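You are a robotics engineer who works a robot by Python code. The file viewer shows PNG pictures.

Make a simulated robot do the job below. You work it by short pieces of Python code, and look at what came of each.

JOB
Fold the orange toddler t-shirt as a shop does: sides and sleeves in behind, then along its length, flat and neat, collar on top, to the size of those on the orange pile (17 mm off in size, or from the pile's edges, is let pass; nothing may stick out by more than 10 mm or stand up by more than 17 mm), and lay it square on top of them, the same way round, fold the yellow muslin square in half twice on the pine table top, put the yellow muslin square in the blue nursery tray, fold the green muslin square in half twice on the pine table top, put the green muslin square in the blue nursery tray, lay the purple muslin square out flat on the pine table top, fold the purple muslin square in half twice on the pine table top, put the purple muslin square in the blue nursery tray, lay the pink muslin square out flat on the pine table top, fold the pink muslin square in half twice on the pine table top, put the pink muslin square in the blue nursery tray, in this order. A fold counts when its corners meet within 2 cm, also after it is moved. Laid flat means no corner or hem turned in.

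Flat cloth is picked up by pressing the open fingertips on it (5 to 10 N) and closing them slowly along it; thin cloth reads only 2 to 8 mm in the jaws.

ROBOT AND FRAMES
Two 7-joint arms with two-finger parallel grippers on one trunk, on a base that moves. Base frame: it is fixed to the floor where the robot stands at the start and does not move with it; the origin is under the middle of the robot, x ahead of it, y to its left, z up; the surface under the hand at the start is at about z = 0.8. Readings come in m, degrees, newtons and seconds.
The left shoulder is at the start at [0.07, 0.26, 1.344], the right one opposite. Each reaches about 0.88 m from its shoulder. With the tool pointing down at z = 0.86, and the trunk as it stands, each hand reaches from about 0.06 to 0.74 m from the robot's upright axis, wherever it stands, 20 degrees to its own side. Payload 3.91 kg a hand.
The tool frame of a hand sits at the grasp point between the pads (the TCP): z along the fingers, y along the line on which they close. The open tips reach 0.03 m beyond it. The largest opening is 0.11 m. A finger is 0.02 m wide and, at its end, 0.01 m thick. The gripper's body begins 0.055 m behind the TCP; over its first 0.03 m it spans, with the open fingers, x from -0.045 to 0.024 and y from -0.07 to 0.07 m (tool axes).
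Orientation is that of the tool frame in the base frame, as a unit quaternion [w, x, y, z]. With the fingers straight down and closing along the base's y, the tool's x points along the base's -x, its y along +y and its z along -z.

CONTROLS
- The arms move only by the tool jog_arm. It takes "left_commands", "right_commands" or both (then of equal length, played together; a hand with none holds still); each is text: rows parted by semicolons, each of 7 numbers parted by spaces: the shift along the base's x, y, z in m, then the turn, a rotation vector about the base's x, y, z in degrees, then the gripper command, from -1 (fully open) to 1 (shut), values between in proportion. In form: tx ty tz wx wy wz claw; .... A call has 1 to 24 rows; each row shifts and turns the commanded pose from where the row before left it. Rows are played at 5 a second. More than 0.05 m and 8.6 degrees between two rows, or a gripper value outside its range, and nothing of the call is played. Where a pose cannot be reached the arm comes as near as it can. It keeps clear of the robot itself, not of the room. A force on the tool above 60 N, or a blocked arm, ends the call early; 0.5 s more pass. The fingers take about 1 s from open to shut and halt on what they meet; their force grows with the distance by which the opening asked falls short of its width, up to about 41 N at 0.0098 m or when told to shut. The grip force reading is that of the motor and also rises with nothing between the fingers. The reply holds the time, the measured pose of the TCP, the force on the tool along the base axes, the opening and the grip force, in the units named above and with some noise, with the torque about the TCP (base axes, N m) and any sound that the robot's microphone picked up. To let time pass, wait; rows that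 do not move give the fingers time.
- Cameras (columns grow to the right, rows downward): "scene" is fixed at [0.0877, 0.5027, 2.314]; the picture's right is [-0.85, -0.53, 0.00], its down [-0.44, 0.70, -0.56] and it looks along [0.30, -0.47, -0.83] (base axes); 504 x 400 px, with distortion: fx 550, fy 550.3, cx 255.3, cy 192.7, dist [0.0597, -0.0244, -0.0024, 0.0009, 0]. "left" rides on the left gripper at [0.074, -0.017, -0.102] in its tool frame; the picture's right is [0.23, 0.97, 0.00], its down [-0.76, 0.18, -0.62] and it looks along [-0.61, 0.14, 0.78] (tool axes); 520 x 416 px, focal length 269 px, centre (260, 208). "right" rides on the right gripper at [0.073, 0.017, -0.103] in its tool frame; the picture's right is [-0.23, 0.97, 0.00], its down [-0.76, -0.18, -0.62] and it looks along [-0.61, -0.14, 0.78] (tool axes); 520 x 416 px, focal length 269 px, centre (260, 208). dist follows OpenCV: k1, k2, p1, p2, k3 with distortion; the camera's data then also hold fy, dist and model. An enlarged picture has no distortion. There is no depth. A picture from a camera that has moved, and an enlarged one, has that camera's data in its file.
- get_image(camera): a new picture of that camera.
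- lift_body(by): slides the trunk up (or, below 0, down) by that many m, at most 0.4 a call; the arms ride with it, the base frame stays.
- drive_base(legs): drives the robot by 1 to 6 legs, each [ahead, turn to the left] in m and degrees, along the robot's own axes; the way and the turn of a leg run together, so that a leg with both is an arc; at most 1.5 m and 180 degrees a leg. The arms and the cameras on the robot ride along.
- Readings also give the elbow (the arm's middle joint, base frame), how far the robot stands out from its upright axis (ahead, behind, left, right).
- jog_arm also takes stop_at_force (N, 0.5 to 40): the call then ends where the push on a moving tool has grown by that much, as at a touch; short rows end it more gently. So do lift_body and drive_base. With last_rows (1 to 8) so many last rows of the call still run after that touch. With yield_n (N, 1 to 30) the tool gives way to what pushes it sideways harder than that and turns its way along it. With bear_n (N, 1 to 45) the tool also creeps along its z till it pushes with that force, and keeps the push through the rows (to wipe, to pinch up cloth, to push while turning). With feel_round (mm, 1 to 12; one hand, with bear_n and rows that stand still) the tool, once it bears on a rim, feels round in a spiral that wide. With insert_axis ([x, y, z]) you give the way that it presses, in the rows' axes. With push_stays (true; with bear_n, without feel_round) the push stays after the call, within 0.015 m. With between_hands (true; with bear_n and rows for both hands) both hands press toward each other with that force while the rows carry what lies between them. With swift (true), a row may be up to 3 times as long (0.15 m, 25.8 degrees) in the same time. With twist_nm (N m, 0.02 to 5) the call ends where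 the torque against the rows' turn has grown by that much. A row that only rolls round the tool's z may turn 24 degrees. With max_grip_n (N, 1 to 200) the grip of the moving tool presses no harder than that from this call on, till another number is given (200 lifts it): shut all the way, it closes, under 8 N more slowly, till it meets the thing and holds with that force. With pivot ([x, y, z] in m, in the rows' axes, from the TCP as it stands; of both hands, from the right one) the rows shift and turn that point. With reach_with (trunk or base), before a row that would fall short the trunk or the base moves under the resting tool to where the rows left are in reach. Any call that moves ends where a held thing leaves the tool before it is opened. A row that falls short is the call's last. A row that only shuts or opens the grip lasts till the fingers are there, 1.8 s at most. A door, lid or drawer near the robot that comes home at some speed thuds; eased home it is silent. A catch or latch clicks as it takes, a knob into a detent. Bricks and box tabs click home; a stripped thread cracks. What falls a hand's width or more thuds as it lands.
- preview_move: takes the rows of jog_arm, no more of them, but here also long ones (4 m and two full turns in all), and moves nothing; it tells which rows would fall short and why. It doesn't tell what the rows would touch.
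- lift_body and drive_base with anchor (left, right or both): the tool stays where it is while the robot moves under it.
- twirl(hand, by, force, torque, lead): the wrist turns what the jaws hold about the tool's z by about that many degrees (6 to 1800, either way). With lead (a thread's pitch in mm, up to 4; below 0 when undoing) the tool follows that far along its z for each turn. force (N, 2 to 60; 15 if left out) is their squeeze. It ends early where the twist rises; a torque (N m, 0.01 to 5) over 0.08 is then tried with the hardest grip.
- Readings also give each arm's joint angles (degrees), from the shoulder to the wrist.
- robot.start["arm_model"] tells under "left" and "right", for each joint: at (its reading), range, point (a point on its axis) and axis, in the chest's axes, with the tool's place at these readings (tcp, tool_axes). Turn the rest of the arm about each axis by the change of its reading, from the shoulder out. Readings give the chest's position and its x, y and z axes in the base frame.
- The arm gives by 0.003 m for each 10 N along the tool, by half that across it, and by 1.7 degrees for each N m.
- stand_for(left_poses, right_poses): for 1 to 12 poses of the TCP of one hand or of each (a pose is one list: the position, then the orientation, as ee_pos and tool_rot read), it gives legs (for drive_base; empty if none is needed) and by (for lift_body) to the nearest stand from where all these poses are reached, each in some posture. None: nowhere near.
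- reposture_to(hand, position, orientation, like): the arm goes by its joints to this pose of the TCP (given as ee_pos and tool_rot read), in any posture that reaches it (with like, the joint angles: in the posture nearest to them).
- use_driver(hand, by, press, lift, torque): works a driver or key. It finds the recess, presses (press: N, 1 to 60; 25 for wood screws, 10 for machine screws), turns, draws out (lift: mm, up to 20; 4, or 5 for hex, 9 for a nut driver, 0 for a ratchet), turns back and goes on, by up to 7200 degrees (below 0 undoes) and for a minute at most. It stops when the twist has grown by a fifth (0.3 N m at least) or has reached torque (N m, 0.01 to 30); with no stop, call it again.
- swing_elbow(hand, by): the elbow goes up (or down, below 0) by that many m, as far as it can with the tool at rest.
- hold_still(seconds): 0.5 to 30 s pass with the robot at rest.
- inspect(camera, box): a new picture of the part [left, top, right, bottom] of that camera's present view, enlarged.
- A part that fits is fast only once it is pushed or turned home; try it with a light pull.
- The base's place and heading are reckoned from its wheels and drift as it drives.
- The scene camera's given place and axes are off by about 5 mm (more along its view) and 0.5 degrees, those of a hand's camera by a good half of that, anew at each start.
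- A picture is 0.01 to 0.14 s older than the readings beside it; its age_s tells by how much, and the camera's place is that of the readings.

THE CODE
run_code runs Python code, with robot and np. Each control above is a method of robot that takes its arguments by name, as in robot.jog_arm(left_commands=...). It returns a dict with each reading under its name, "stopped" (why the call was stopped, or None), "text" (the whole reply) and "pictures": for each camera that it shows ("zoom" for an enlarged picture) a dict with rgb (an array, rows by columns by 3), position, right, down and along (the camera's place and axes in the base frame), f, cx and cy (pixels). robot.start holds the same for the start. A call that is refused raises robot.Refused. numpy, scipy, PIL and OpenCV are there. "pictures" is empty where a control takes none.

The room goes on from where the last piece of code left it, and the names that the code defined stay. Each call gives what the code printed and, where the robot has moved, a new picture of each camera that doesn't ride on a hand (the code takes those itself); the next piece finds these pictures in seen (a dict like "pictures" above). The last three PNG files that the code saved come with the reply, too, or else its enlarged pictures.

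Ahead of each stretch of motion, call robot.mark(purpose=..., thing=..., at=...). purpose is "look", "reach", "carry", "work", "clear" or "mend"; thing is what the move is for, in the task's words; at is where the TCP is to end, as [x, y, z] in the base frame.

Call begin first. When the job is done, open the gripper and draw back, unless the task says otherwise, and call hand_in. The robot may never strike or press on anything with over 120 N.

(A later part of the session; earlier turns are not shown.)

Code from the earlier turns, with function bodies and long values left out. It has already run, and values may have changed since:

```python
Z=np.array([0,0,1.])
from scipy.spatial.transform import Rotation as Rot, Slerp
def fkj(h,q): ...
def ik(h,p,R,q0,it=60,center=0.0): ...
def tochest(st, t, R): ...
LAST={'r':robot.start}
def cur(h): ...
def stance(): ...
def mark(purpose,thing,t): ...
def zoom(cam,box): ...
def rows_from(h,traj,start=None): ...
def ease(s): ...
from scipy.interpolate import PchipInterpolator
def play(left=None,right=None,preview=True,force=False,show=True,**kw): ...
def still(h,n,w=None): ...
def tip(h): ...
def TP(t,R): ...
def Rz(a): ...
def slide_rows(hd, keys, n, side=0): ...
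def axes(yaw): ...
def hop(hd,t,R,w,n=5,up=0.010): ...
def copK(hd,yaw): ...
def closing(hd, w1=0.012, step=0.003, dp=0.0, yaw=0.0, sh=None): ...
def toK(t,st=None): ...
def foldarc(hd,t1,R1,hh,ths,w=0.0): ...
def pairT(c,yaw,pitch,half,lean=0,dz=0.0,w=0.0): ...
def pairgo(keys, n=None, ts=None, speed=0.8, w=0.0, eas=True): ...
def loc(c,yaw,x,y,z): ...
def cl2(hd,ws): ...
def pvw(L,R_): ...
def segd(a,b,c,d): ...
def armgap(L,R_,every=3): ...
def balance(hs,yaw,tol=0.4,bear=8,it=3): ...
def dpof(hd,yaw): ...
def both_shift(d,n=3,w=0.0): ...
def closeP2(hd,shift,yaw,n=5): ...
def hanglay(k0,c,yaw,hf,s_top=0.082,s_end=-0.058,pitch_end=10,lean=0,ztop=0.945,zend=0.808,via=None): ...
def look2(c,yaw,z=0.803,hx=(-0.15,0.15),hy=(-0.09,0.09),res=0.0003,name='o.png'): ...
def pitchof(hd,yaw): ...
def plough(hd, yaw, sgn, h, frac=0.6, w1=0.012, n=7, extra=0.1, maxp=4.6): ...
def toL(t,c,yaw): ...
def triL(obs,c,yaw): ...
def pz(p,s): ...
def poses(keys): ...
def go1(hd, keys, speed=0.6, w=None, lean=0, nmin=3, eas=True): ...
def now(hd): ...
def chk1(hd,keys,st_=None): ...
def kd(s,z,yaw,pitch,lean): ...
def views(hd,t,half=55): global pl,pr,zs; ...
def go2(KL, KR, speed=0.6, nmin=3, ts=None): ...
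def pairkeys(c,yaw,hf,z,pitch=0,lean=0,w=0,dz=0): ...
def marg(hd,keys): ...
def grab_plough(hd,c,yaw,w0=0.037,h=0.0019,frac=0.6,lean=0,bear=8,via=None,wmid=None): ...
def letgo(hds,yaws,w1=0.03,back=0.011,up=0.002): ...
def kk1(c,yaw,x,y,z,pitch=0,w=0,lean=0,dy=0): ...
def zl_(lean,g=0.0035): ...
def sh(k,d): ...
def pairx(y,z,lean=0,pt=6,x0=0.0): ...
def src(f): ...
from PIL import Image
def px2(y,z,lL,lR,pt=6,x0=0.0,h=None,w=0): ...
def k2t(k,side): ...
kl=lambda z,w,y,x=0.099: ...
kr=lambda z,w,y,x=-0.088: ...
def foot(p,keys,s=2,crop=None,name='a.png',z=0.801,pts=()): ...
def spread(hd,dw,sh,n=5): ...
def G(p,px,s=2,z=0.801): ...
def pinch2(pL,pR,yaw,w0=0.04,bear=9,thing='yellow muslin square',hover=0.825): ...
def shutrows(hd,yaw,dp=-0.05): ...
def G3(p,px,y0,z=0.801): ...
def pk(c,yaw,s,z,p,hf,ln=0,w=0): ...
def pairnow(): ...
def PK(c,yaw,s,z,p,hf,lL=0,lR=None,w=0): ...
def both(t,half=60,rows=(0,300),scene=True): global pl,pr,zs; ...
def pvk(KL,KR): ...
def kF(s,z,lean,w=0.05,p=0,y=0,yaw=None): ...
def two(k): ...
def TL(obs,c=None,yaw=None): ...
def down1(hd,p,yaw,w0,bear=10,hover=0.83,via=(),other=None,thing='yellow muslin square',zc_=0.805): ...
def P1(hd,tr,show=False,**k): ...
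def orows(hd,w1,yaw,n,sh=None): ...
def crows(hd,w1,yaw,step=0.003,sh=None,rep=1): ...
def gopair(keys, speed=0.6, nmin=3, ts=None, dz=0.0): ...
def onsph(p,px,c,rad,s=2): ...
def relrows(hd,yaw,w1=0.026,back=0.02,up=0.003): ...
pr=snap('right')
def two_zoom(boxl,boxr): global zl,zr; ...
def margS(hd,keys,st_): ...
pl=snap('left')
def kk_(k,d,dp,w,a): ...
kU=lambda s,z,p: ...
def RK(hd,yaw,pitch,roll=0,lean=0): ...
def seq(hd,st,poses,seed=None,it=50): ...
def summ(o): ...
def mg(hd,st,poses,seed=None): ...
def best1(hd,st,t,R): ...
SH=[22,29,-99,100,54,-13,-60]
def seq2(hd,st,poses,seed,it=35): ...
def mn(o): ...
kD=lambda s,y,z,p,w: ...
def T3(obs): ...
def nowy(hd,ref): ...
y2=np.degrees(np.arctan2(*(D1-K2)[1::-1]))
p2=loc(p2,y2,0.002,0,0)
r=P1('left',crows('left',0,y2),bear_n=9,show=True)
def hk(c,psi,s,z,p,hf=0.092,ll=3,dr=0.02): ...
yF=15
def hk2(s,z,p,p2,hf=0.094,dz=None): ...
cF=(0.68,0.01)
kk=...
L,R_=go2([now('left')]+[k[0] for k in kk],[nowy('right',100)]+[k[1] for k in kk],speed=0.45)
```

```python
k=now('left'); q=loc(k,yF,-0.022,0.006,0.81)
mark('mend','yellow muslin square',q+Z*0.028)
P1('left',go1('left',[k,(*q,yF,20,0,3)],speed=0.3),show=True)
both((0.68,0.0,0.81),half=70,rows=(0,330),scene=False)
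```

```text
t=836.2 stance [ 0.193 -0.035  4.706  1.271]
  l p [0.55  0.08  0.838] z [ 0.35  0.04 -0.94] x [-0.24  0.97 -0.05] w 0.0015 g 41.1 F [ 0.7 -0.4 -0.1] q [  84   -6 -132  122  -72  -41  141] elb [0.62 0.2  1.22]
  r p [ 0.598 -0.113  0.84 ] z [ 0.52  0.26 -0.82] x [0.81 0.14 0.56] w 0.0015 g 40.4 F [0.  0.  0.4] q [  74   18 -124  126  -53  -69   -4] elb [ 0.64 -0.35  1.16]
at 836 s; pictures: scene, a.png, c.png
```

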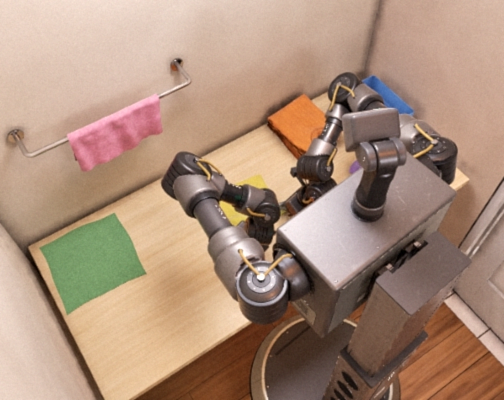

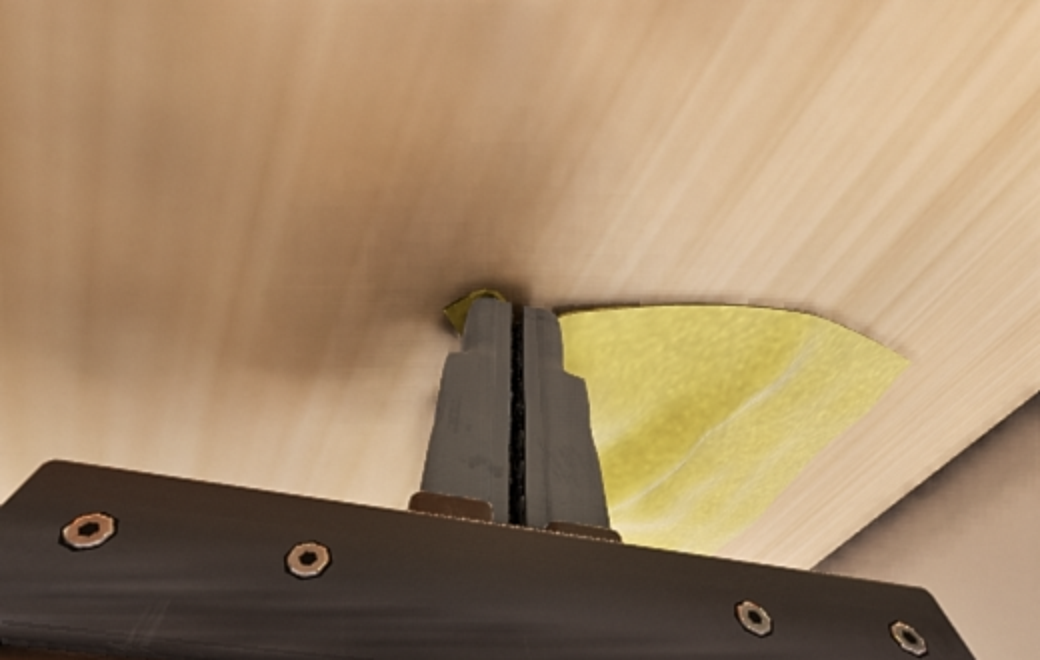

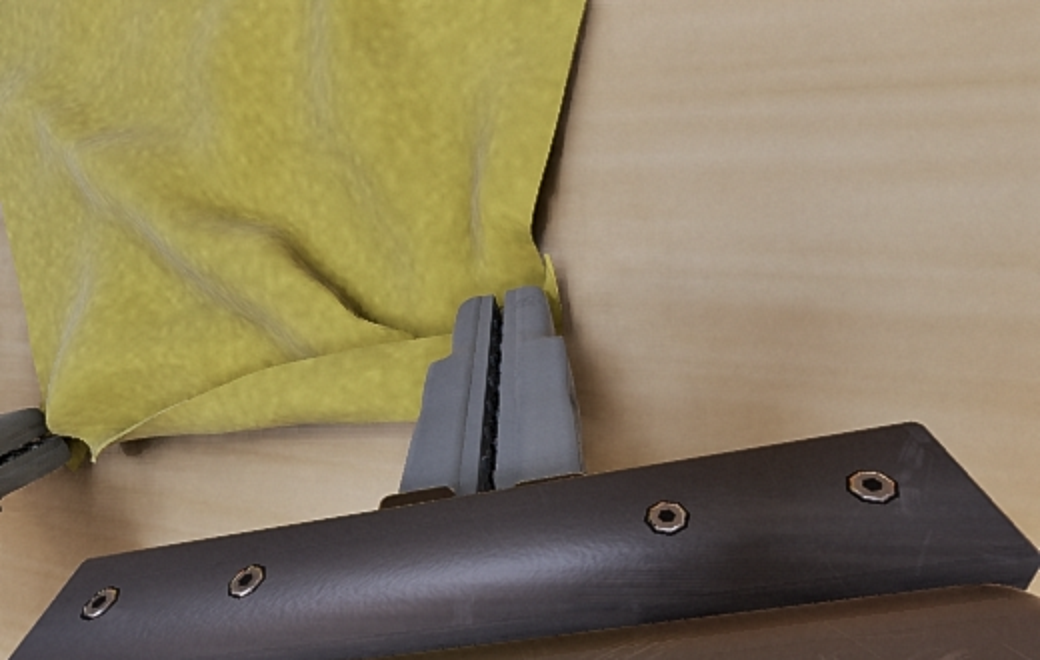

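```python
k=nowy('right',105); p,R=cur('right'); t=tip('right'); a,b=axes(yF)
mark('clear','yellow muslin square',t-a*0.03+Z*0.07)
tr=[(TP(t,R),R,0.02),(TP(t-a*0.002,R),R,0.034),(TP(t-a*0.008+Z*0.003,R),R,0.036)]
P1('right',tr)
q=t-a*0.03+Z*0.008; q2=t-a*0.035+Z*0.05
P1('right',go1('right',[nowy('right',105),(*q,yF+90,4,0.036,-22),(*q2,yF+80,0,0.036,-10)],speed=0.45),show=True)
both((0.68,0.0,0.81),half=70,rows=(0,330),scene=False)
```

```text
t=840.5 stance [ 0.193 -0.035  4.706  1.271]
  l p [0.55  0.08  0.838] z [ 0.35  0.05 -0.94] x [-0.24  0.97 -0.04] w 0.0015 g 40.7 F [ 0.7 -0.3 -0.1] q [  84   -6 -132  122  -72  -41  141] elb [0.62 0.2  1.22]
  r p [ 0.575 -0.115  0.895] z [ 0.18  0.01 -0.98] x [0.98 0.08 0.18] w 0.0346 g 0.1 F [-0.2  0.  -0.3] q [  90    8 -119  127  -71  -27   27] elb [ 0.66 -0.28  1.25]
at 840 s; pictures: scene, a.png, c.png
```

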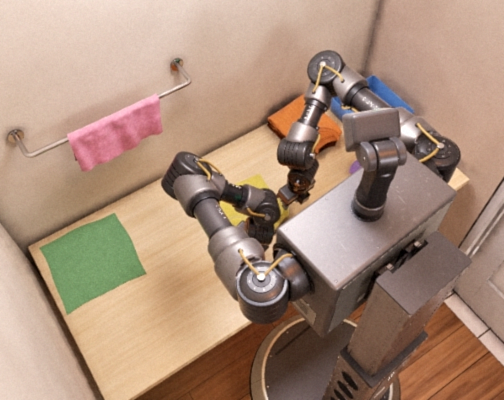

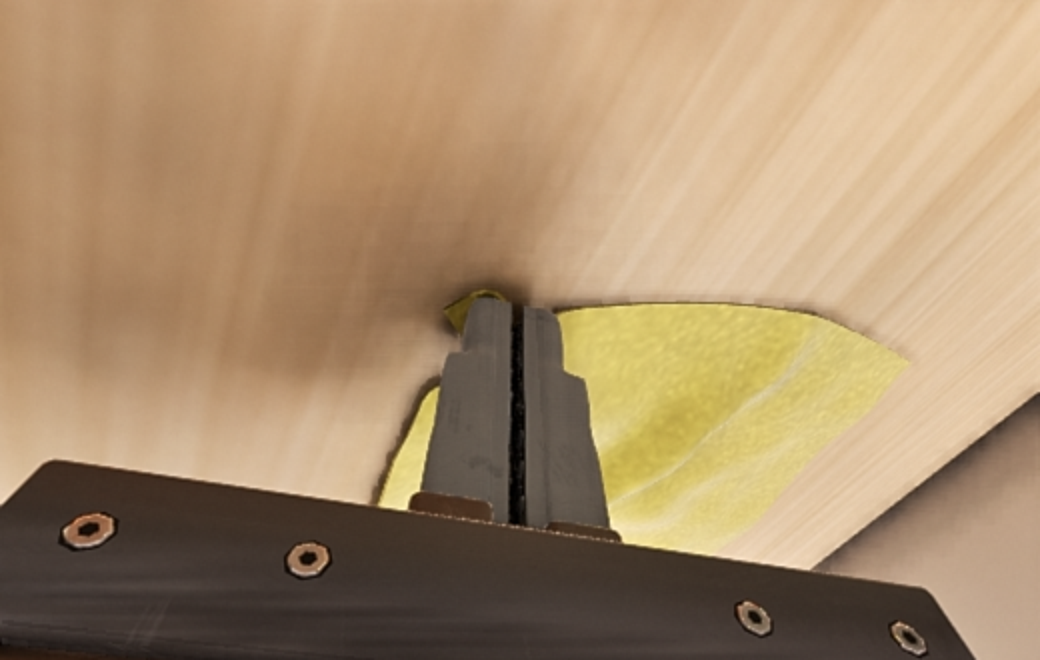

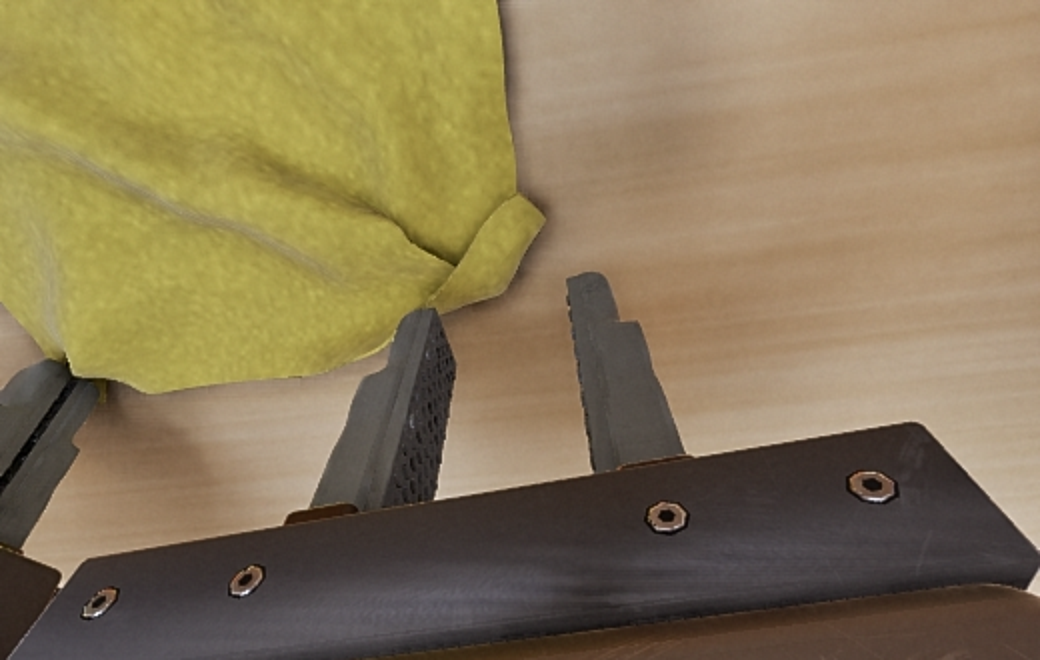

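```python
k=now('left'); q=loc(k,yF,-0.008,0.012,0.809)
mark('mend','yellow muslin square',q+Z*0.028)
P1('left',go1('left',[k,(*q,yF,20,0,3)],speed=0.3))
mark('clear','yellow muslin square',q+Z*0.08)
P1('left',relrows('left',yF,w1=0.026,back=0.018,up=0.006))
cY=loc(cF,yF,0.005,0.0,0)
kl=[now('left'),(*loc(q,yF,-0.02,0.005,0.85),yF,12,0.035,0),(*loc(cY,yF,-0.03,0.13,0.90),yF-40,0,0.04,0)]
kr=[nowy('right',95),(*loc(cY,yF,-0.07,-0.11,0.885),70,0,0.04,-4),(*loc(cY,yF,-0.01,-0.12,0.90),yF,0,0.04,0)]
L,R_=go2(kl,kr,speed=0.8); mark('reach','yellow muslin square',np.array(kl[-1][:3])+Z*0.03); play(L,R_)
both((0.68,0.0,0.81),half=70,rows=(0,330))
```

```text
t=846.3 stance [ 0.193 -0.035  4.706  1.272]
  l p [0.622 0.129 0.93 ] z [ 0.01 -0.   -1.  ] x [0.42 0.91 0.  ] w 0.0405 g 0.0 F [ 0.5 -0.2 -0.1] q [  99   15 -121  114  -60   -3   66] elb [0.6  0.33 1.32]
  r p [ 0.706 -0.107  0.93 ] z [-0.01 -0.   -1.  ] x [ 0.25 -0.97 -0.  ] w 0.0405 g 0.0 F [-0.3  0.2 -0.3] q [  93   14 -111   96  -70    1   72] elb [ 0.66 -0.32  1.28]
at 846 s; pictures: scene, a.png, c.png, b.png
```

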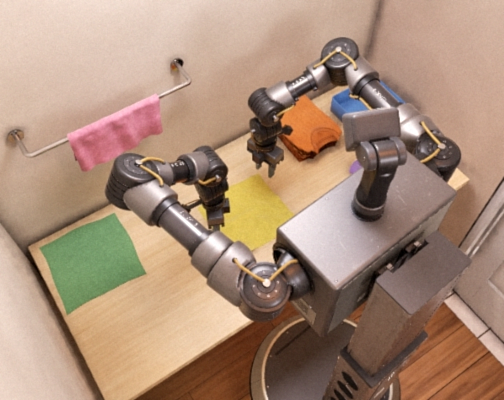

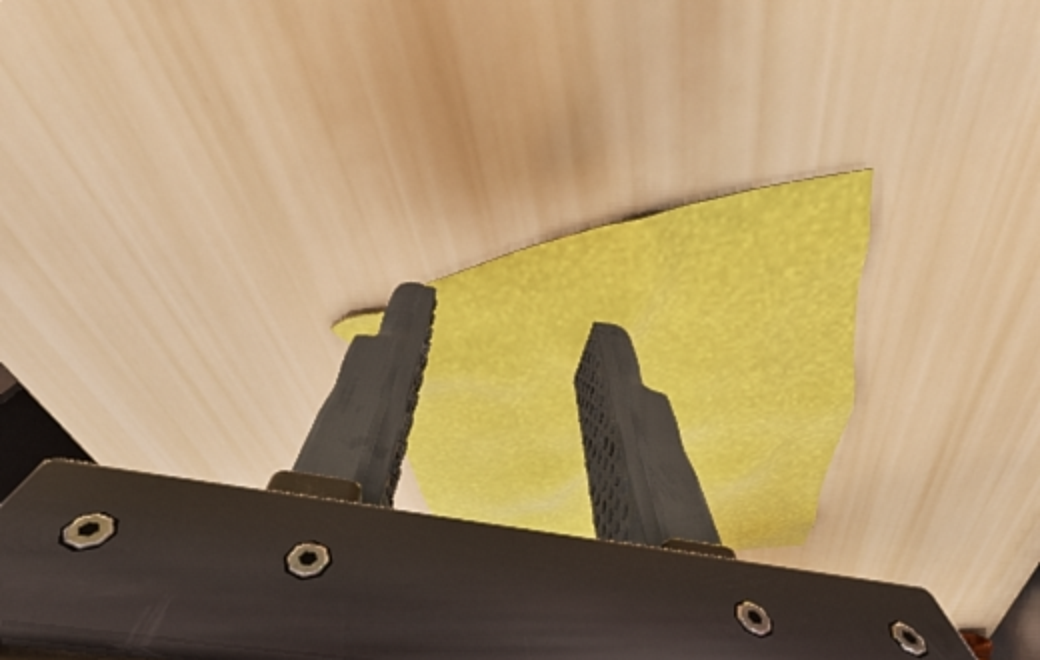

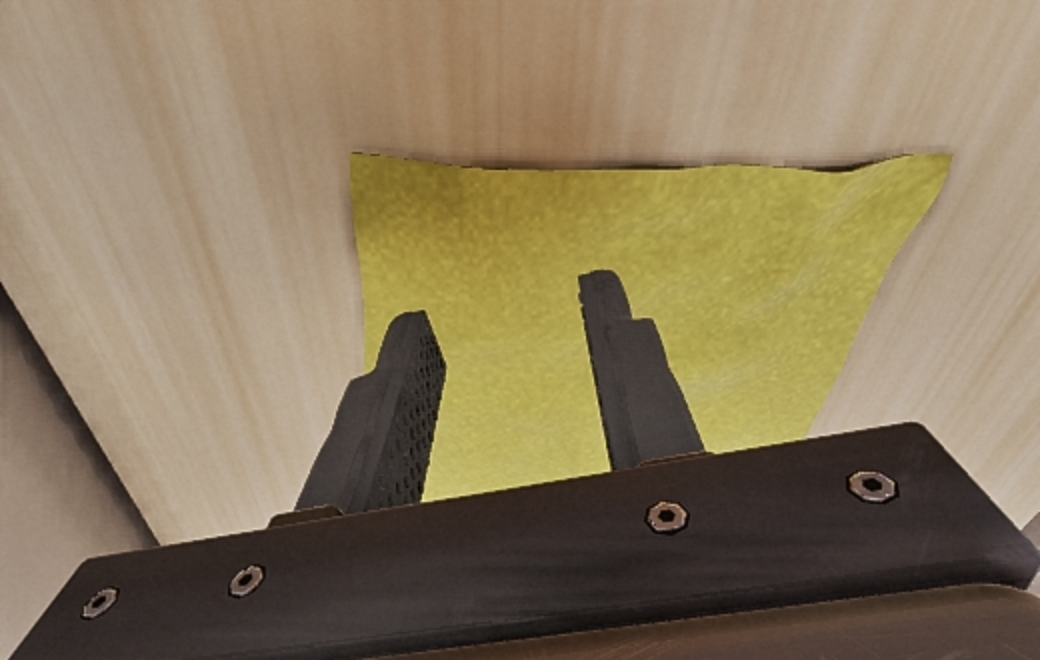

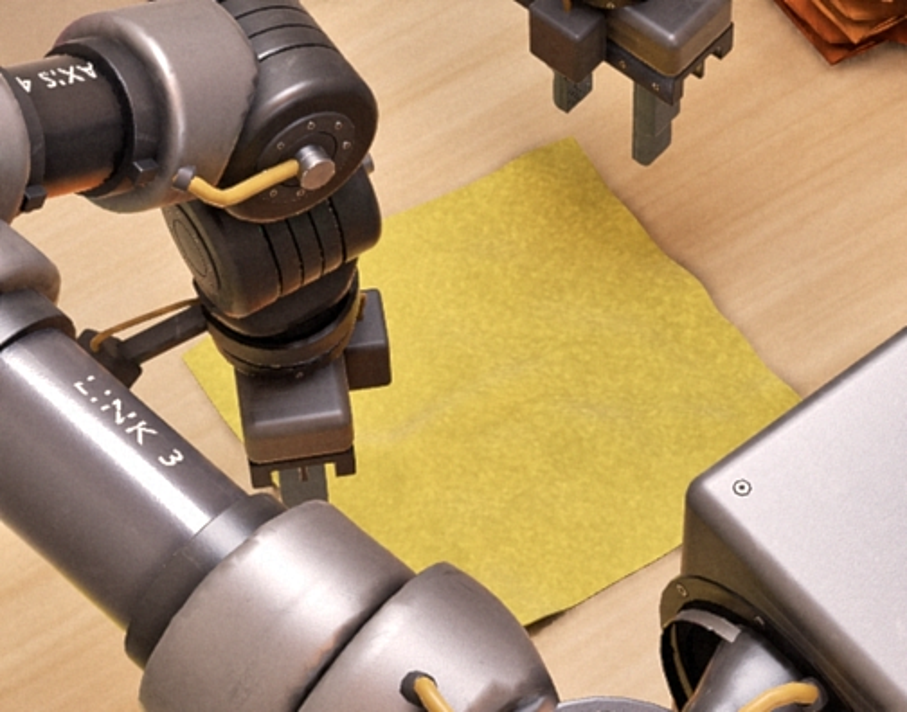

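```python
FR,NR=G(pr,(351,152)),G(pr,(952,155)); FL=G(pl,(873,168)); NL=G(pl,(331,326))
for n_,q in (('FR',FR),('NR',NR),('FL',FL),('NL',NL)): print(n_,q.round(4),toL(q,cF,yF))
print(np.linalg.norm(FR-NR),np.linalg.norm(FL-NL),np.linalg.norm(FR-FL),np.linalg.norm(NR-NL))
z1=zoom('left',(145,125,235,200)); Image.fromarray(z1['rgb']).resize((1040,int(z1['rgb'].shape[0]*1040/z1['rgb'].shape[1])),Image.BICUBIC).save('a.png')
```

```text
FR [ 0.769 -0.128  0.801] [ 0.051 -0.156  0.801]
NR [ 0.531 -0.133  0.801] [-0.181 -0.099  0.801]
FL [0.767 0.119 0.801] [0.112 0.083 0.801]
NL [0.527 0.098 0.801] [-0.125  0.125  0.801]
0.23862459644242096 0.24065998681134204 0.24694386453780645 0.23090818699598306
at 846 s; pictures: a.png
```

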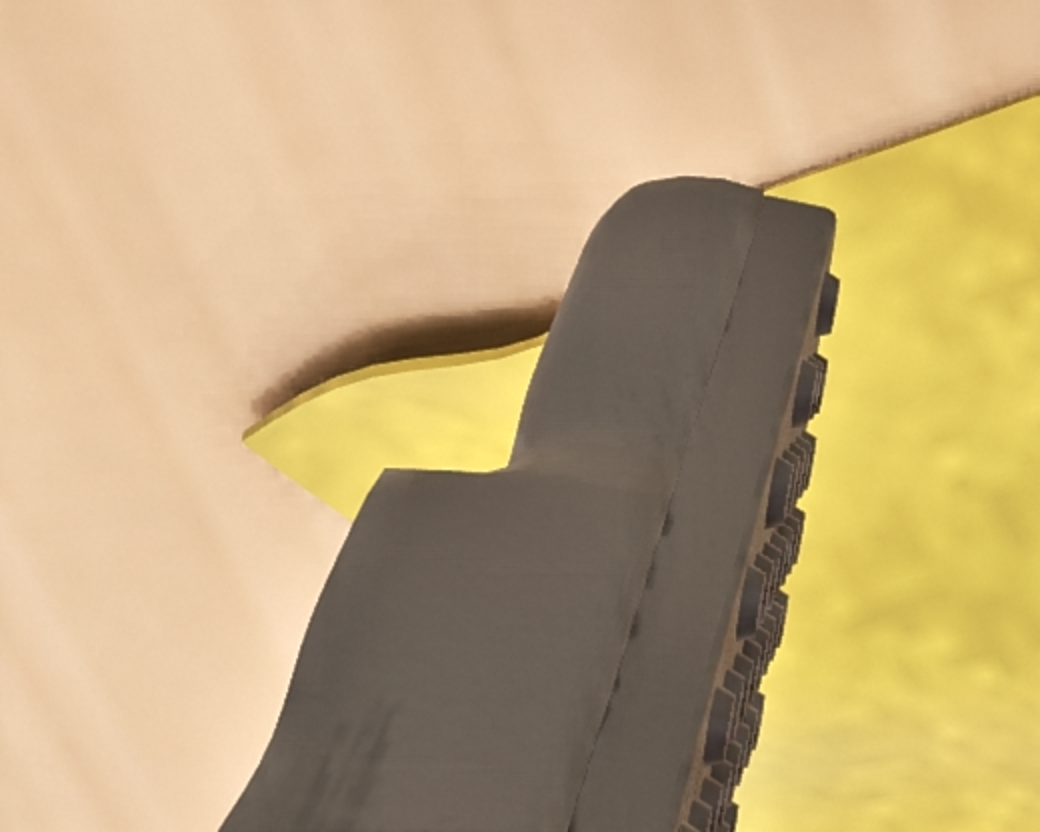

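```python
SD={'left':0,'right':1}
def K8(hd,k):  # (u,v,z,yaw,pitch,w,lean,roll) of the tips
    R=RK(hd,k[3],k[4],k[7],k[6]); return (TP(k[:3],R),R,k[5])
KEY={}
def gk(KL=None,KR=None,speed=0.6,nmin=3,ts=None,rel=True):
    D={h:np.array(K,float) for h,K in (('left',KL),('right',KR)) if K is not None}
    if ts is None:
        dd=np.max([np.maximum(np.linalg.norm(np.diff(X[:,:3],axis=0),axis=1),np.abs(np.diff(X[:,[3,4,6,7]],axis=0)).max(1)*0.004) for X in D.values()],axis=0)+1e-4; ts=np.r_[0,np.cumsum(dd)/dd.sum()]
    fs={h:PchipInterpolator(ts,X) for h,X in D.items()}; off={}
    for h,X in D.items():
        p,R,_=K8(h,X[0]); off[h]=(tip(h)-X[0,:3],Rot.from_matrix(cur(h)[1]@R.T).as_rotvec()) if rel else (np.zeros(3),np.zeros(3))
    for n in range(nmin,120):
        o={h:[] for h in D}; m=0
        for h in D:
            p0,R0=cur(h) if rel else K8(h,D[h][0])[:2]
            for i in range(1,n+1):
                e=ease(i/n); k=fs[h](e); f=max(0,1-e/max(ts[1],0.15)); R=Rot.from_rotvec(off[h][1]*f).as_matrix()@RK(h,k[3],k[4],k[7],k[6]); p=TP(k[:3]+off[h][0]*f,R)
                o[h].append((p,R,k[5])); m=max(m,np.linalg.norm(p-p0)/0.05,np.degrees(Rot.from_matrix(R@R0.T).magnitude())/8.6); p0,R0=p,R
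        if m<speed: break
    return o.get('left'),o.get('right')
def run8(KL=None,KR=None,speed=0.6,show=False,ts=None,nmin=3,**kw):
    a=None if KL is None else [KEY['left']]+list(KL); b=None if KR is None else [KEY['right']]+list(KR)
    L,R_=gk(a,b,speed=speed,ts=ts,nmin=nmin); r=play(L,R_,show=show,**kw)
    if r is not None:
        if KL is not None: KEY['left']=tuple(KL[-1])
        if KR is not None: KEY['right']=tuple(KR[-1])
    return r
def emu(st,hd,keys):
    s0=stance(); Rz=Rot.from_euler('z',s0[2]-st[2],degrees=True).as_matrix(); out=[]
    for k in keys:
        p,R,w=K8(hd,k); out.append((Rz@(p-np.array([st[0],st[1],st[3]]))+np.array([s0[0],s0[1],s0[3]]),Rz@R,w))
    return out
def pvE(st,KL,KR):
    rows={h+'_commands':';'.join(rows_from(h,emu(st,h,K))) for h,K in (('left',KL),('right',KR)) if K}
    return robot.preview_move(**rows)['text'][:520].replace('\n',' | ')
SB=(0.052,-0.002,-30.3,1.271); vc=-0.12; hF=0.107
lF=lambda u,z,p: (u,vc+hF,z,0,p,0,0,180); rF=lambda u,z,p: (u,vc-hF,z,0,p,0,0,0)
KL=[(0.40,vc+hF,0.94,0,-10,0,0,90),lF(0.37,0.94,-20),lF(0.325,0.93,-30),lF(0.325,0.885,-30),lF(0.39,0.885,-35),lF(0.45,0.81,-45)]
KR=[rF(0.40,0.94,-5),rF(0.37,0.94,-10),rF(0.325,0.93,-15),rF(0.325,0.885,-15),rF(0.39,0.885,-15),rF(0.45,0.81,-15)]
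print(pvE(SB,KL,KR))
KL+= [KL[-1]]*3; KR+=[(0.42,vc-0.09,0.87,0,10,0.03,0,0),(0.33,vc+0.03,0.86,0,55,0.03,0,0),(0.355,vc+0.11,0.797,0,80,0.03,0,0)]
print(pvE(SB,KL,KR))
for a_ in np.radians([45,90,135,180]):
    KL.append((0.45,vc+hF*np.cos(a_),0.812+0.1*np.sin(a_),0,-45-8*np.sin(a_),0,0,180-np.degrees(a_))); KR.append((0.355,vc+0.11*np.cos(a_),0.805+0.1*np.sin(a_),0,80,0,0,np.degrees(a_)))
print(pvE(SB,KL,KR))
KL+=[(0.47,vc,0.93,0,-20,0.03,0,0)]*2; KR+=[(0.33,vc-0.13,0.80,20,80,0.03,0,180),(0.355,vc-0.105,0.797,40,80,0.03,0,180)]
print(pvE(SB,KL,KR))
```

```text
every row is in reach
right hand would fall short: row 8, 9 (row 8: joint 2, 5 at its end (1 is at the shoulder); short by 0.073 m and 20.0 degrees; another posture of the arm reaches the last pose; with reach_with the robot looks for a place from which the rows are in reach)
right hand would fall short: row 8, 9, 10, 11, 12, 13 (row 8: joint 2, 5 at its end (1 is at the shoulder); short by 0.073 m and 20.0 degrees; another posture of the arm reaches the last pose; with reach_with the robot looks for a place from which the rows are in reach)
right hand would fall short: row 8, 9, 10, 11, 12, 13, 14, 15 (row 8: joint 2, 5 at its end (1 is at the shoulder); short by 0.073 m and 20.0 degrees; another posture of the arm reaches the last pose; with reach_with the robot looks for a place from which the rows are in reach)
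at 846 s; pictures: scene
```

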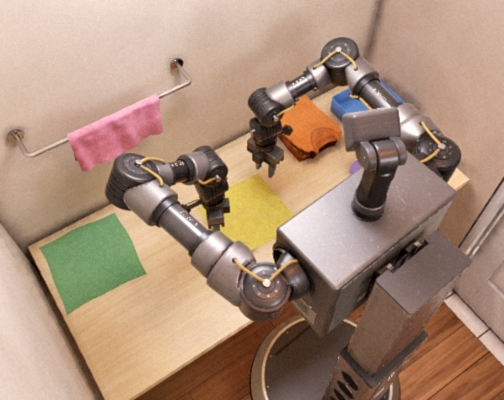

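```python
def ikS(hd,st,k,seed,it=70):
    p,R,_=K8(hd,k); p,Rr,Rc,c=tochest(st,p,R); q,e,pts=ik(hd,p,Rr,np.array(seed,float),it=it,center=0.3); return q,e
def fkS(hd,st,q):
    pp,RR,pts,_=fkj(hd,np.array(q,float)); Rc=Rot.from_euler('z',st[2],degrees=True).as_matrix(); c=np.array([st[0],st[1],st[3]])
    return Rc@pp+c,Rc@RR,[Rc@x+c for x in pts]
q0,e0=ikS('right',SB,(0.45,vc-hF-0.01,0.86,0,-5,0.03,0,0),[86,0,-104,96,-46,5,90])
q1,e1=ikS('right',SB,(0.315,vc+0.11,0.795,0,80,0.03,0,0),SH)
print(q0.round(0),e0,q1.round(0),e1)
for f in np.linspace(0,1,9):
    p,R,pts=fkS('right',SB,q0+(q1-q0)*f); print(round(f,2),'tip',(p+0.03*R[:,2]).round(3),'z',R[:,2].round(2),'x',R[:,0].round(2),'cam',(p+R@[0.073,0.017,-0.103]).round(2),'wr',pts[5].round(2),'elb',pts[3].round(2))
```

```text
[  89.   -5. -114.   85.  -68.    5.   60.] 8.980796297829497e-05 [-19.   3. -79.  90.  49.   8. -97.] 3.4962680818343564e-05
0.0 tip [ 0.45  -0.237  0.86 ] z [-0.09  0.   -1.  ] x [-0. -1. -0.] cam [ 0.44 -0.31  0.99] wr [ 0.47 -0.24  1.08] elb [ 0.33 -0.4   1.25]
0.12 tip [ 0.412 -0.1    0.81 ] z [-0.12  0.4  -0.91] x [ 0.29 -0.86 -0.42] cam [ 0.43 -0.22  0.9 ] wr [ 0.44 -0.19  1.01] elb [ 0.32 -0.4   1.17]
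0.25 tip [0.381 0.02  0.811] z [-0.1   0.73 -0.68] x [ 0.48 -0.56 -0.67] cam [ 0.41 -0.13  0.85] wr [ 0.4  -0.14  0.96] elb [ 0.29 -0.39  1.09]
0.38 tip [0.369 0.105 0.842] z [ 0.03  0.93 -0.37] x [ 0.64 -0.3  -0.71] cam [ 0.4  -0.04  0.83] wr [ 0.36 -0.1   0.92] elb [ 0.24 -0.37  1.02]
0.5 tip [0.377 0.146 0.88 ] z [ 0.24  0.97 -0.09] x [ 0.75 -0.25 -0.61] cam [0.39 0.   0.83] wr [ 0.32 -0.07  0.9 ] elb [ 0.18 -0.34  0.96]
0.62 tip [0.393 0.144 0.901] z [0.52 0.85 0.1 ] x [ 0.77 -0.41 -0.49] cam [0.37 0.01 0.84] wr [ 0.28 -0.04  0.88] elb [ 0.12 -0.3   0.92]
0.75 tip [0.401 0.107 0.891] z [0.77 0.62 0.14] x [ 0.62 -0.68 -0.4 ] cam [ 0.34 -0.02  0.83] wr [ 0.23 -0.03  0.86] elb [ 0.04 -0.27  0.9 ]
0.88 tip [0.379 0.051 0.851] z [0.95 0.32 0.03] x [ 0.31 -0.91 -0.26] cam [ 0.28 -0.05  0.81] wr [ 0.17 -0.02  0.84] elb [-0.04 -0.23  0.89]
1.0 tip [ 0.315 -0.01   0.795] z [ 0.98  0.   -0.17] x [ 0. -1. -0.] cam [ 0.18 -0.08  0.8 ] wr [ 0.1  -0.01  0.83] elb [-0.11 -0.19  0.91]
at 846 s; pictures: none, as the robot has not moved
```

```python
def showq(hd,st,keys,seed):
    q=np.array(seed,float)
    for k in keys:
        q,e=ikS(hd,st,k,q,it=50); p,R,pts=fkS(hd,st,q); cam=p+R@[0.073,0.017,-0.103]
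        print(np.round(k,2).tolist(),q.round(0),'e%.3f'%e,'cam',cam.round(2),'elb',pts[3].round(2))
KL0=[(0.40,vc+hF,0.94,0,-10,0,0,90),lF(0.325,0.93,-30),lF(0.39,0.885,-35),lF(0.45,0.81,-45)]
KR0=[rF(0.40,0.94,-5),rF(0.325,0.93,-15),rF(0.39,0.885,-15),rF(0.45,0.81,-15)]
TRN=[(0.44,vc-0.115,0.86,70,0,0.03,0,70),(0.37,vc-0.10,0.88,70,30,0.03,0,65),(0.32,vc-0.05,0.87,65,60,0.03,0,50),(0.30,vc+0.03,0.83,45,80,0.03,0,25),(0.31,vc+0.09,0.80,15,82,0.03,0,5),(0.355,vc+0.11,0.797,0,80,0.03,0,0)]
showq('right',SB,TRN,q0)
KL=KL0+[KL0[-1]]*len(TRN); KR=KR0+TRN
print(pvE(SB,KL,KR))
for a_ in np.radians([45,90,135,180]):
    KL.append((0.45,vc+hF*np.cos(a_),0.812+0.1*np.sin(a_),0,-45-8*np.sin(a_),0,0,180-np.degrees(a_))); KR.append((0.355,vc+0.11*np.cos(a_),0.805+0.1*np.sin(a_),0,80,0,0,np.degrees(a_)))
print(pvE(SB,KL,KR))
KL+=[(0.47,vc,0.93,0,-20,0.03,0,0)]*2; KR+=[(0.33,vc-0.13,0.80,20,80,0.03,0,180),(0.355,vc-0.105,0.797,40,80,0.03,0,180)]
print(pvE(SB,KL,KR))
showq('right',SB,KR[9:],q1)
```

```text
[0.44, -0.24, 0.86, 70.0, 0.0, 0.03, 0.0, 70.0] [  89.   -2. -113.   93.  -67.   -3.   64.] e0.000 cam [ 0.42 -0.31  0.99] elb [ 0.33 -0.42  1.25]
[0.37, -0.22, 0.88, 70.0, 30.0, 0.03, 0.0, 65.0] [ 72.  27. -95. 117. -55. -12.  46.] e0.000 cam [ 0.34 -0.35  0.96] elb [ 0.19 -0.56  1.16]
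[0.32, -0.17, 0.87, 65.0, 60.0, 0.03, 0.0, 50.0] [ 39.  41. -78. 121. -33.  -7.   3.] e0.000 cam [ 0.29 -0.32  0.88] elb [ 0.04 -0.56  1.04]
[0.3, -0.09, 0.83, 45.0, 80.0, 0.03, 0.0, 25.0] [  6.  34. -73. 113.  -3.  -1. -50.] e0.000 cam [ 0.24 -0.23  0.81] elb [-0.08 -0.44  0.94]
[0.31, -0.03, 0.8, 15.0, 82.0, 0.03, 0.0, 5.0] [-14.  14. -77. 100.  32.   4. -89.] e0.000 cam [ 0.2  -0.13  0.8 ] elb [-0.12 -0.28  0.91]
[0.36, -0.01, 0.8, 0.0, 80.0, 0.03, 0.0, 0.0] [-16.  -0. -76.  88.  47.   5. -97.] e0.000 cam [ 0.22 -0.08  0.8 ] elb [-0.09 -0.18  0.91]
every row is in reach
every row is in reach
every row is in reach
[0.36, -0.01, 0.8, 0.0, 80.0, 0.03, 0.0, 0.0] [-16.  -0. -77.  88.  47.   5. -97.] e0.000 cam [ 0.22 -0.08  0.8 ] elb [-0.08 -0.18  0.91]
[0.36, -0.04, 0.88, 0.0, 80.0, 0.0, 0.0, 45.0] [-18.   3. -75. 109.  45.  -6. -64.] e0.000 cam [ 0.21 -0.08  0.84] elb [-0.11 -0.2   0.91]
[0.36, -0.12, 0.9, 0.0, 80.0, 0.0, 0.0, 90.0] [-16.  12. -70. 122.  42. -15. -19.] e0.000 cam [ 0.21 -0.1   0.86] elb [-0.12 -0.26  0.91]
[0.36, -0.2, 0.88, 0.0, 80.0, 0.0, 0.0, 135.0] [-11.  22. -64. 121.  37. -14.  41.] e0.000 cam [ 0.22 -0.13  0.86] elb [-0.13 -0.33  0.91]
[0.36, -0.23, 0.8, 0.0, 80.0, 0.0, 0.0, 180.0] [-12.  24. -59. 107.  30.  -3.  96.] e0.000 cam [ 0.23 -0.16  0.84] elb [-0.13 -0.35  0.92]
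[0.33, -0.25, 0.8, 20.0, 80.0, 0.03, 0.0, 180.0] [ -6.  38. -56. 107.   9.   5. 108.] e0.000 cam [ 0.18 -0.23  0.84] elb [-0.14 -0.44  0.96]
[0.36, -0.22, 0.8, 40.0, 80.0, 0.03, 0.0, 180.0] [  5.  36. -52.  99. -17.  13. 110.] e0.000 cam [ 0.21 -0.25  0.84] elb [-0.08 -0.46  0.95]
at 846 s; pictures: scene
```

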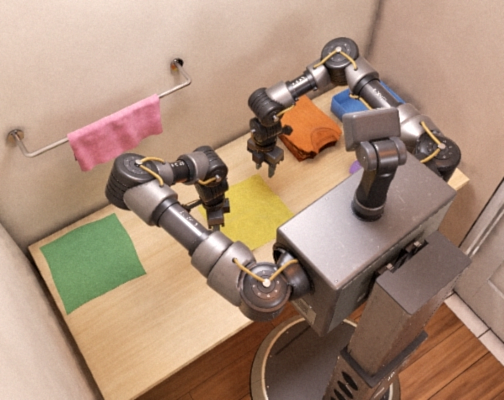

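```python
def edge_at(p,pxs,P0,dist,s=2):
    Q=np.array([P0]+[G(p,x,s) for x in pxs]); d=np.r_[0,np.cumsum(np.linalg.norm(np.diff(Q,axis=0),axis=1))]
    return np.array([np.interp(dist,d,Q[:,i]) for i in range(3)])
mR=edge_at(pr,[(460,166),(560,170),(640,170),(730,165),(840,171)],FR,0.1213)
mL=edge_at(pl,[(760,188),(660,211),(560,237),(437,281)],FL,0.1208)
print(mL.round(4),mR.round(4),np.linalg.norm(mL-mR))
y1=np.degrees(np.arctan2(*(mL-mR)[1::-1]))-90; a,b=axes(y1); pL_=mL-b*0.0135; pR_=mR+b*0.0135; print(y1)
k=now('left'); KEY['left']=(*k[:3],y1,0,0.04,0,y1-k[3]); k=now('right'); KEY['right']=(*k[:3],k[3],0,0.04,0,0)
mark('reach','yellow muslin square',pL_+Z*0.03)
run8([(*pL_[:2],0.875,y1,0,0.04,0,120),(*pL_[:2],0.83,y1,0,0.04,0,180)],[(*pR_[:2],0.87,y1+3,0,0.04,0,0),(*pR_[:2],0.83,y1,0,0.04,0,0)],speed=0.95,show=True)
both((0.68,0.0,0.81),half=70,rows=(0,330),scene=False)
foot(pl,[KEY['left']],crop=(0,0,520,330),name='a.png'); foot(pr,[KEY['right']],crop=(0,0,520,330),name='c.png');
```

```text
[0.646 0.118 0.801] [ 0.648 -0.124  0.801] 0.2425033578130782
0.5956151036671571
t=852.5 stance [ 0.193 -0.035  4.706  1.272]
  l p [0.647 0.104 0.86 ] z [ 0.01  0.   -1.  ] x [ 0.01 -1.   -0.  ] w 0.0405 g 0.1 F [ 0.4 -0.2  0.2] q [  91    9 -124  100  -56   -5  -95] elb [0.62 0.29 1.26]
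  r p [ 0.649 -0.111  0.86 ] z [ 0. -0. -1.] x [ 0.01 -1.    0.  ] w 0.0405 g 0.1 F [-0.1  0.1 -0.3] q [  84   15 -113  103  -67  -11   92] elb [ 0.66 -0.33  1.22]
at 853 s; pictures: scene, a.png, c.png
```

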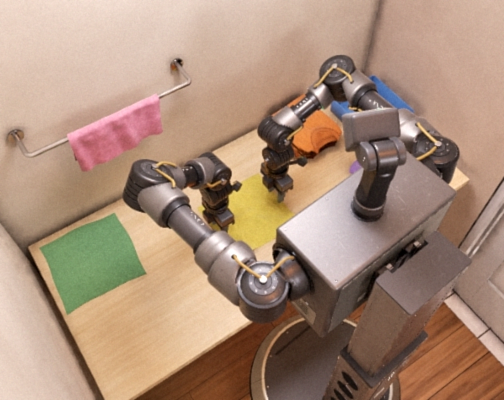

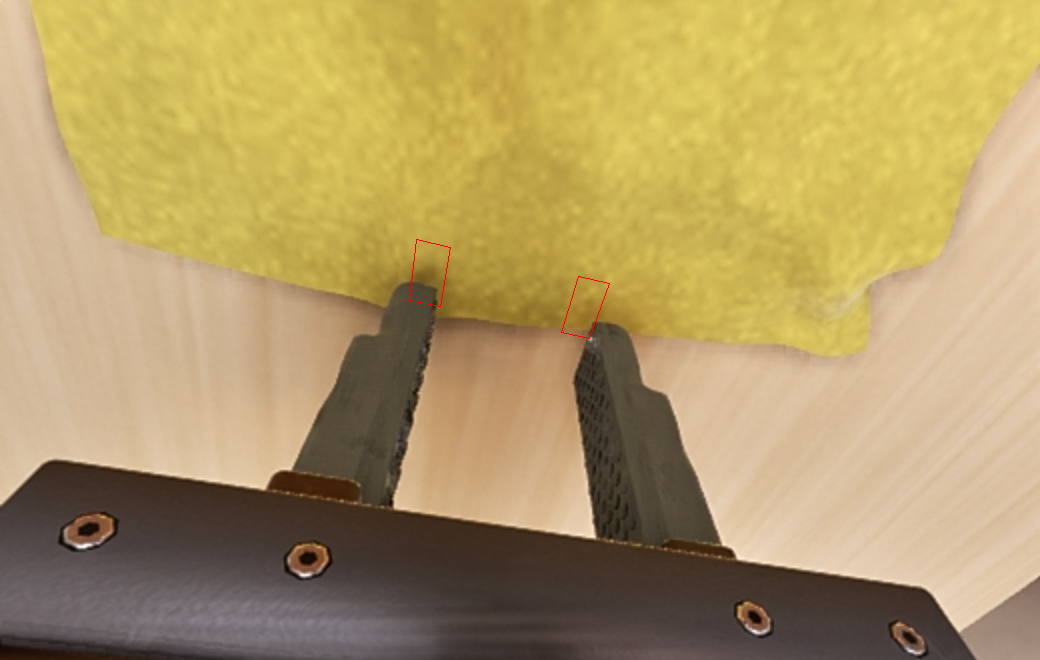

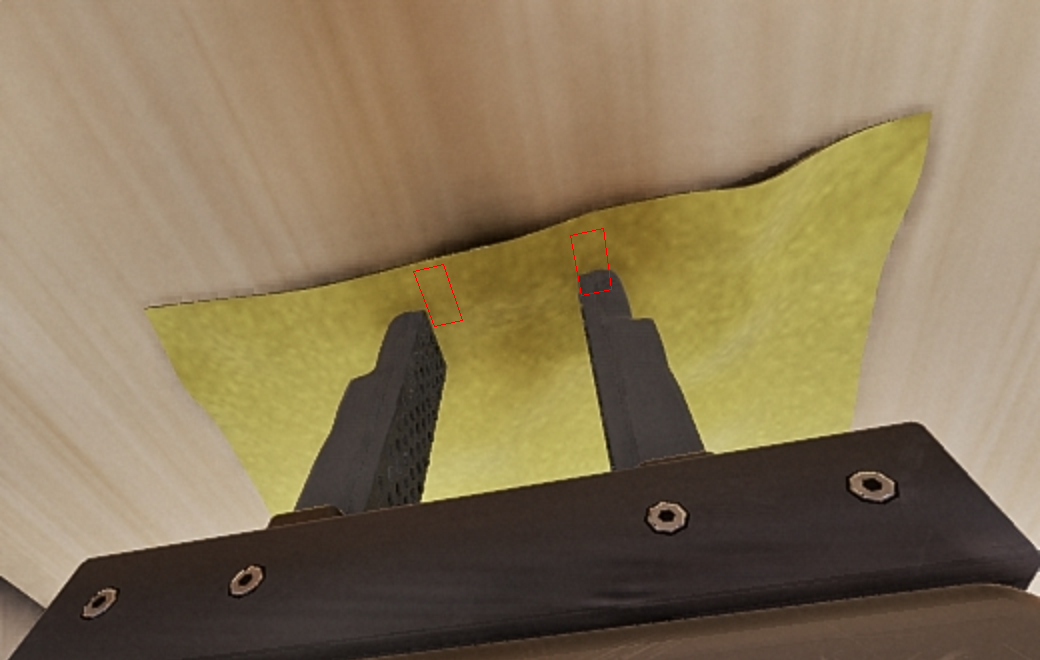

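```python
for n_,p_,k,pxs in (('L',pl,KEY['left'],[(101,235),(866,349),(500,323)]),('R',pr,KEY['right'],[(145,308),(931,112),(510,240)])):
    print(n_,[toL(G(p_,x),k,y1)[:2] for x in pxs])
```

```text
L [array([0.121, 0.01 ]), array([-0.122, -0.008]), array([0.   , 0.011])]
R [array([ 0.121, -0.018]), array([-0.118, -0.021]), array([-0.002, -0.013])]
at 853 s; pictures: none, as the robot has not moved
```

```python
pL_=pL_-b*0.002
def grips(): return {h:(round(LAST['r'][h+'_grip_width'],4),round(LAST['r'][h+'_gripper_force'],1)) for h in ('left','right')}
def press2(pL_,pR_,y1,rollL=180,w0=0.04):
    run8([(*pL_[:2],0.815,y1,0,w0,0,rollL),(*pL_[:2],0.804,y1,0,w0,0,rollL)],[(*pR_[:2],0.815,y1,0,w0,0,0),(*pR_[:2],0.804,y1,0,w0,0,0)],speed=0.4)
    play(still('left',3),still('right',3),bear_n=9,show=False); balance(['left','right'],y1,bear=9,it=2)
press2(pL_,pR_,y1)
mark('work','yellow muslin square',pL_+Z*0.03)
play(crows('left',0,y1),crows('right',0,y1),bear_n=9,show=False); print(grips())
both((0.68,0.0,0.81),half=70,rows=(0,330),scene=False)
```

```text
left cop -0.0133 dp -0.30
{'left': (array([-0.001,  0.01 ]), 9.6), 'right': (array([-0.003, -0.005]), 9.7)}
{'left': (0.0036, 7.1), 'right': (0.0025, 40.9)}
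at 870 s; pictures: scene, a.png, c.png
```

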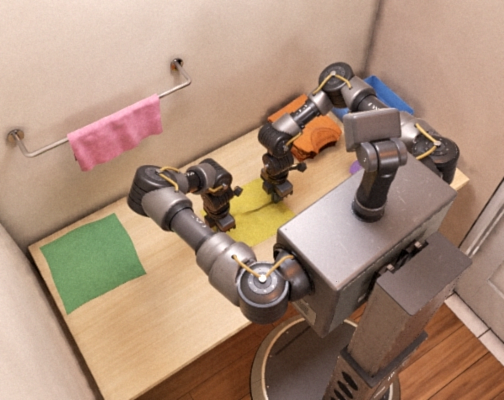

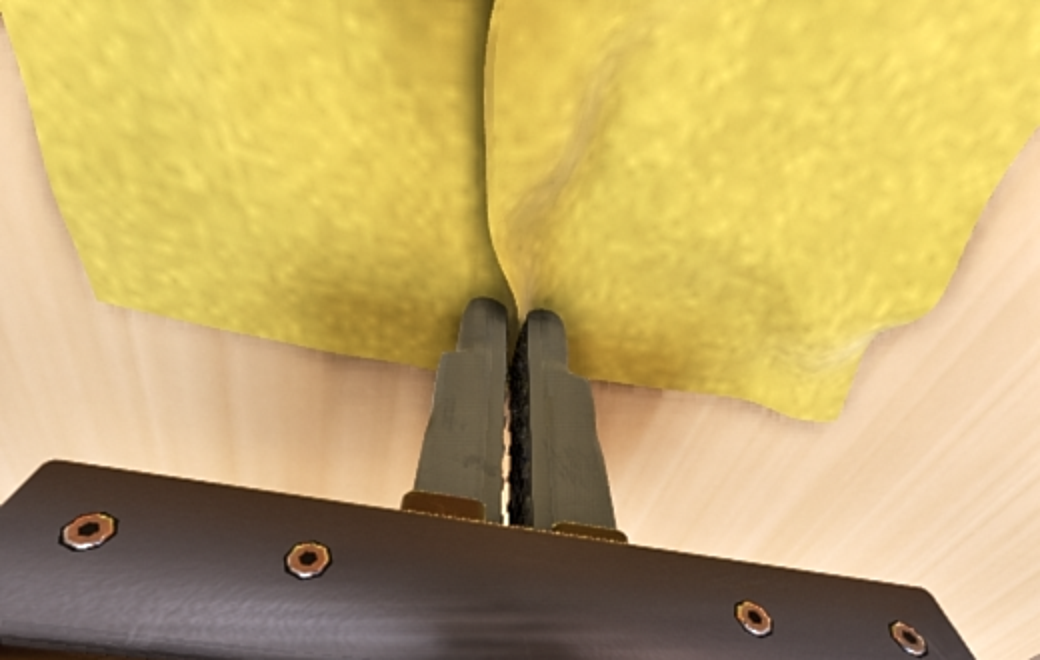

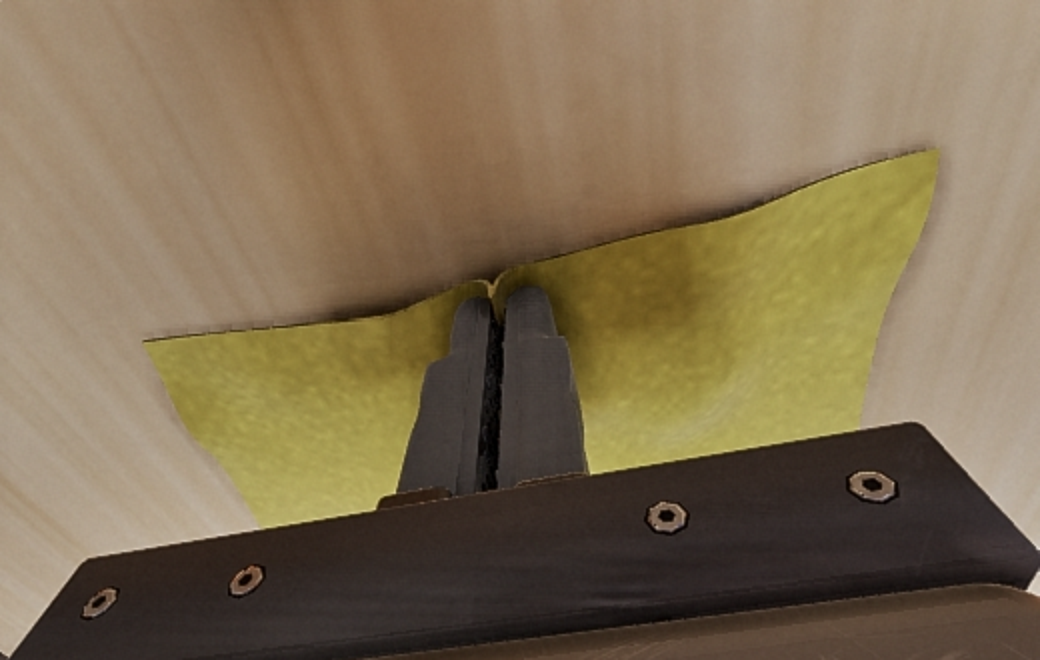

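```python
for n_,p_,hd,pxs in (('L',pl,'left',[(96,299),(838,422)]),('R',pr,'right',[(143,341),(939,148)])):
    print(n_,[toL(G(p_,x),tip(hd),y1)[:2] for x in pxs])
hF=np.linalg.norm((tip('left')-tip('right'))[:2])/2; c1=(tip('left')+tip('right'))/2; print(hF,c1)
def prk(c,yaw,z,pl_,pr_,hf=None,w=0):
    hf=hF if hf is None else hf; b=axes(yaw)[1]; c=np.array([c[0],c[1],z])
    return (*(c+b*hf),yaw,pl_,w,0,180),(*(c-b*hf),yaw,pr_,w,0,0)
def runp(ks,**kw): return run8([k[0] for k in ks],[k[1] for k in ks],**kw)
KEY['left']=(*tip('left'),y1,0,0,0,180); KEY['right']=(*tip('right'),y1,0,0,0,0)
ks=[prk(c1,y1,0.83,0,0),prk(c1+[-0.01,0,0],y1+4,0.89,-3,-2),prk((0.60,0.0),20,0.938,-12,-7),prk((0.545,0.005),35,0.94,-22,-12)]
print(pvE(stance(),[k[0] for k in ks],[k[1] for k in ks]))
mark('work','yellow muslin square',np.array(ks[-1][0][:3])+Z*0.03)
runp(ks,speed=0.5); print(grips())
both((0.58,0.0,0.87),half=70,rows=(0,330),scene=False)
```

```text
L [array([0.105, 0.013]), array([-0.106,  0.005])]
R [array([ 0.104, -0.017]), array([-0.104, -0.022])]
0.10621948087172763 [ 0.647 -0.004  0.802]
every row is in reach
{'left': (0.0029, 4.5), 'right': (0.0023, 41.2)}
at 874 s; pictures: scene, a.png, c.png
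```

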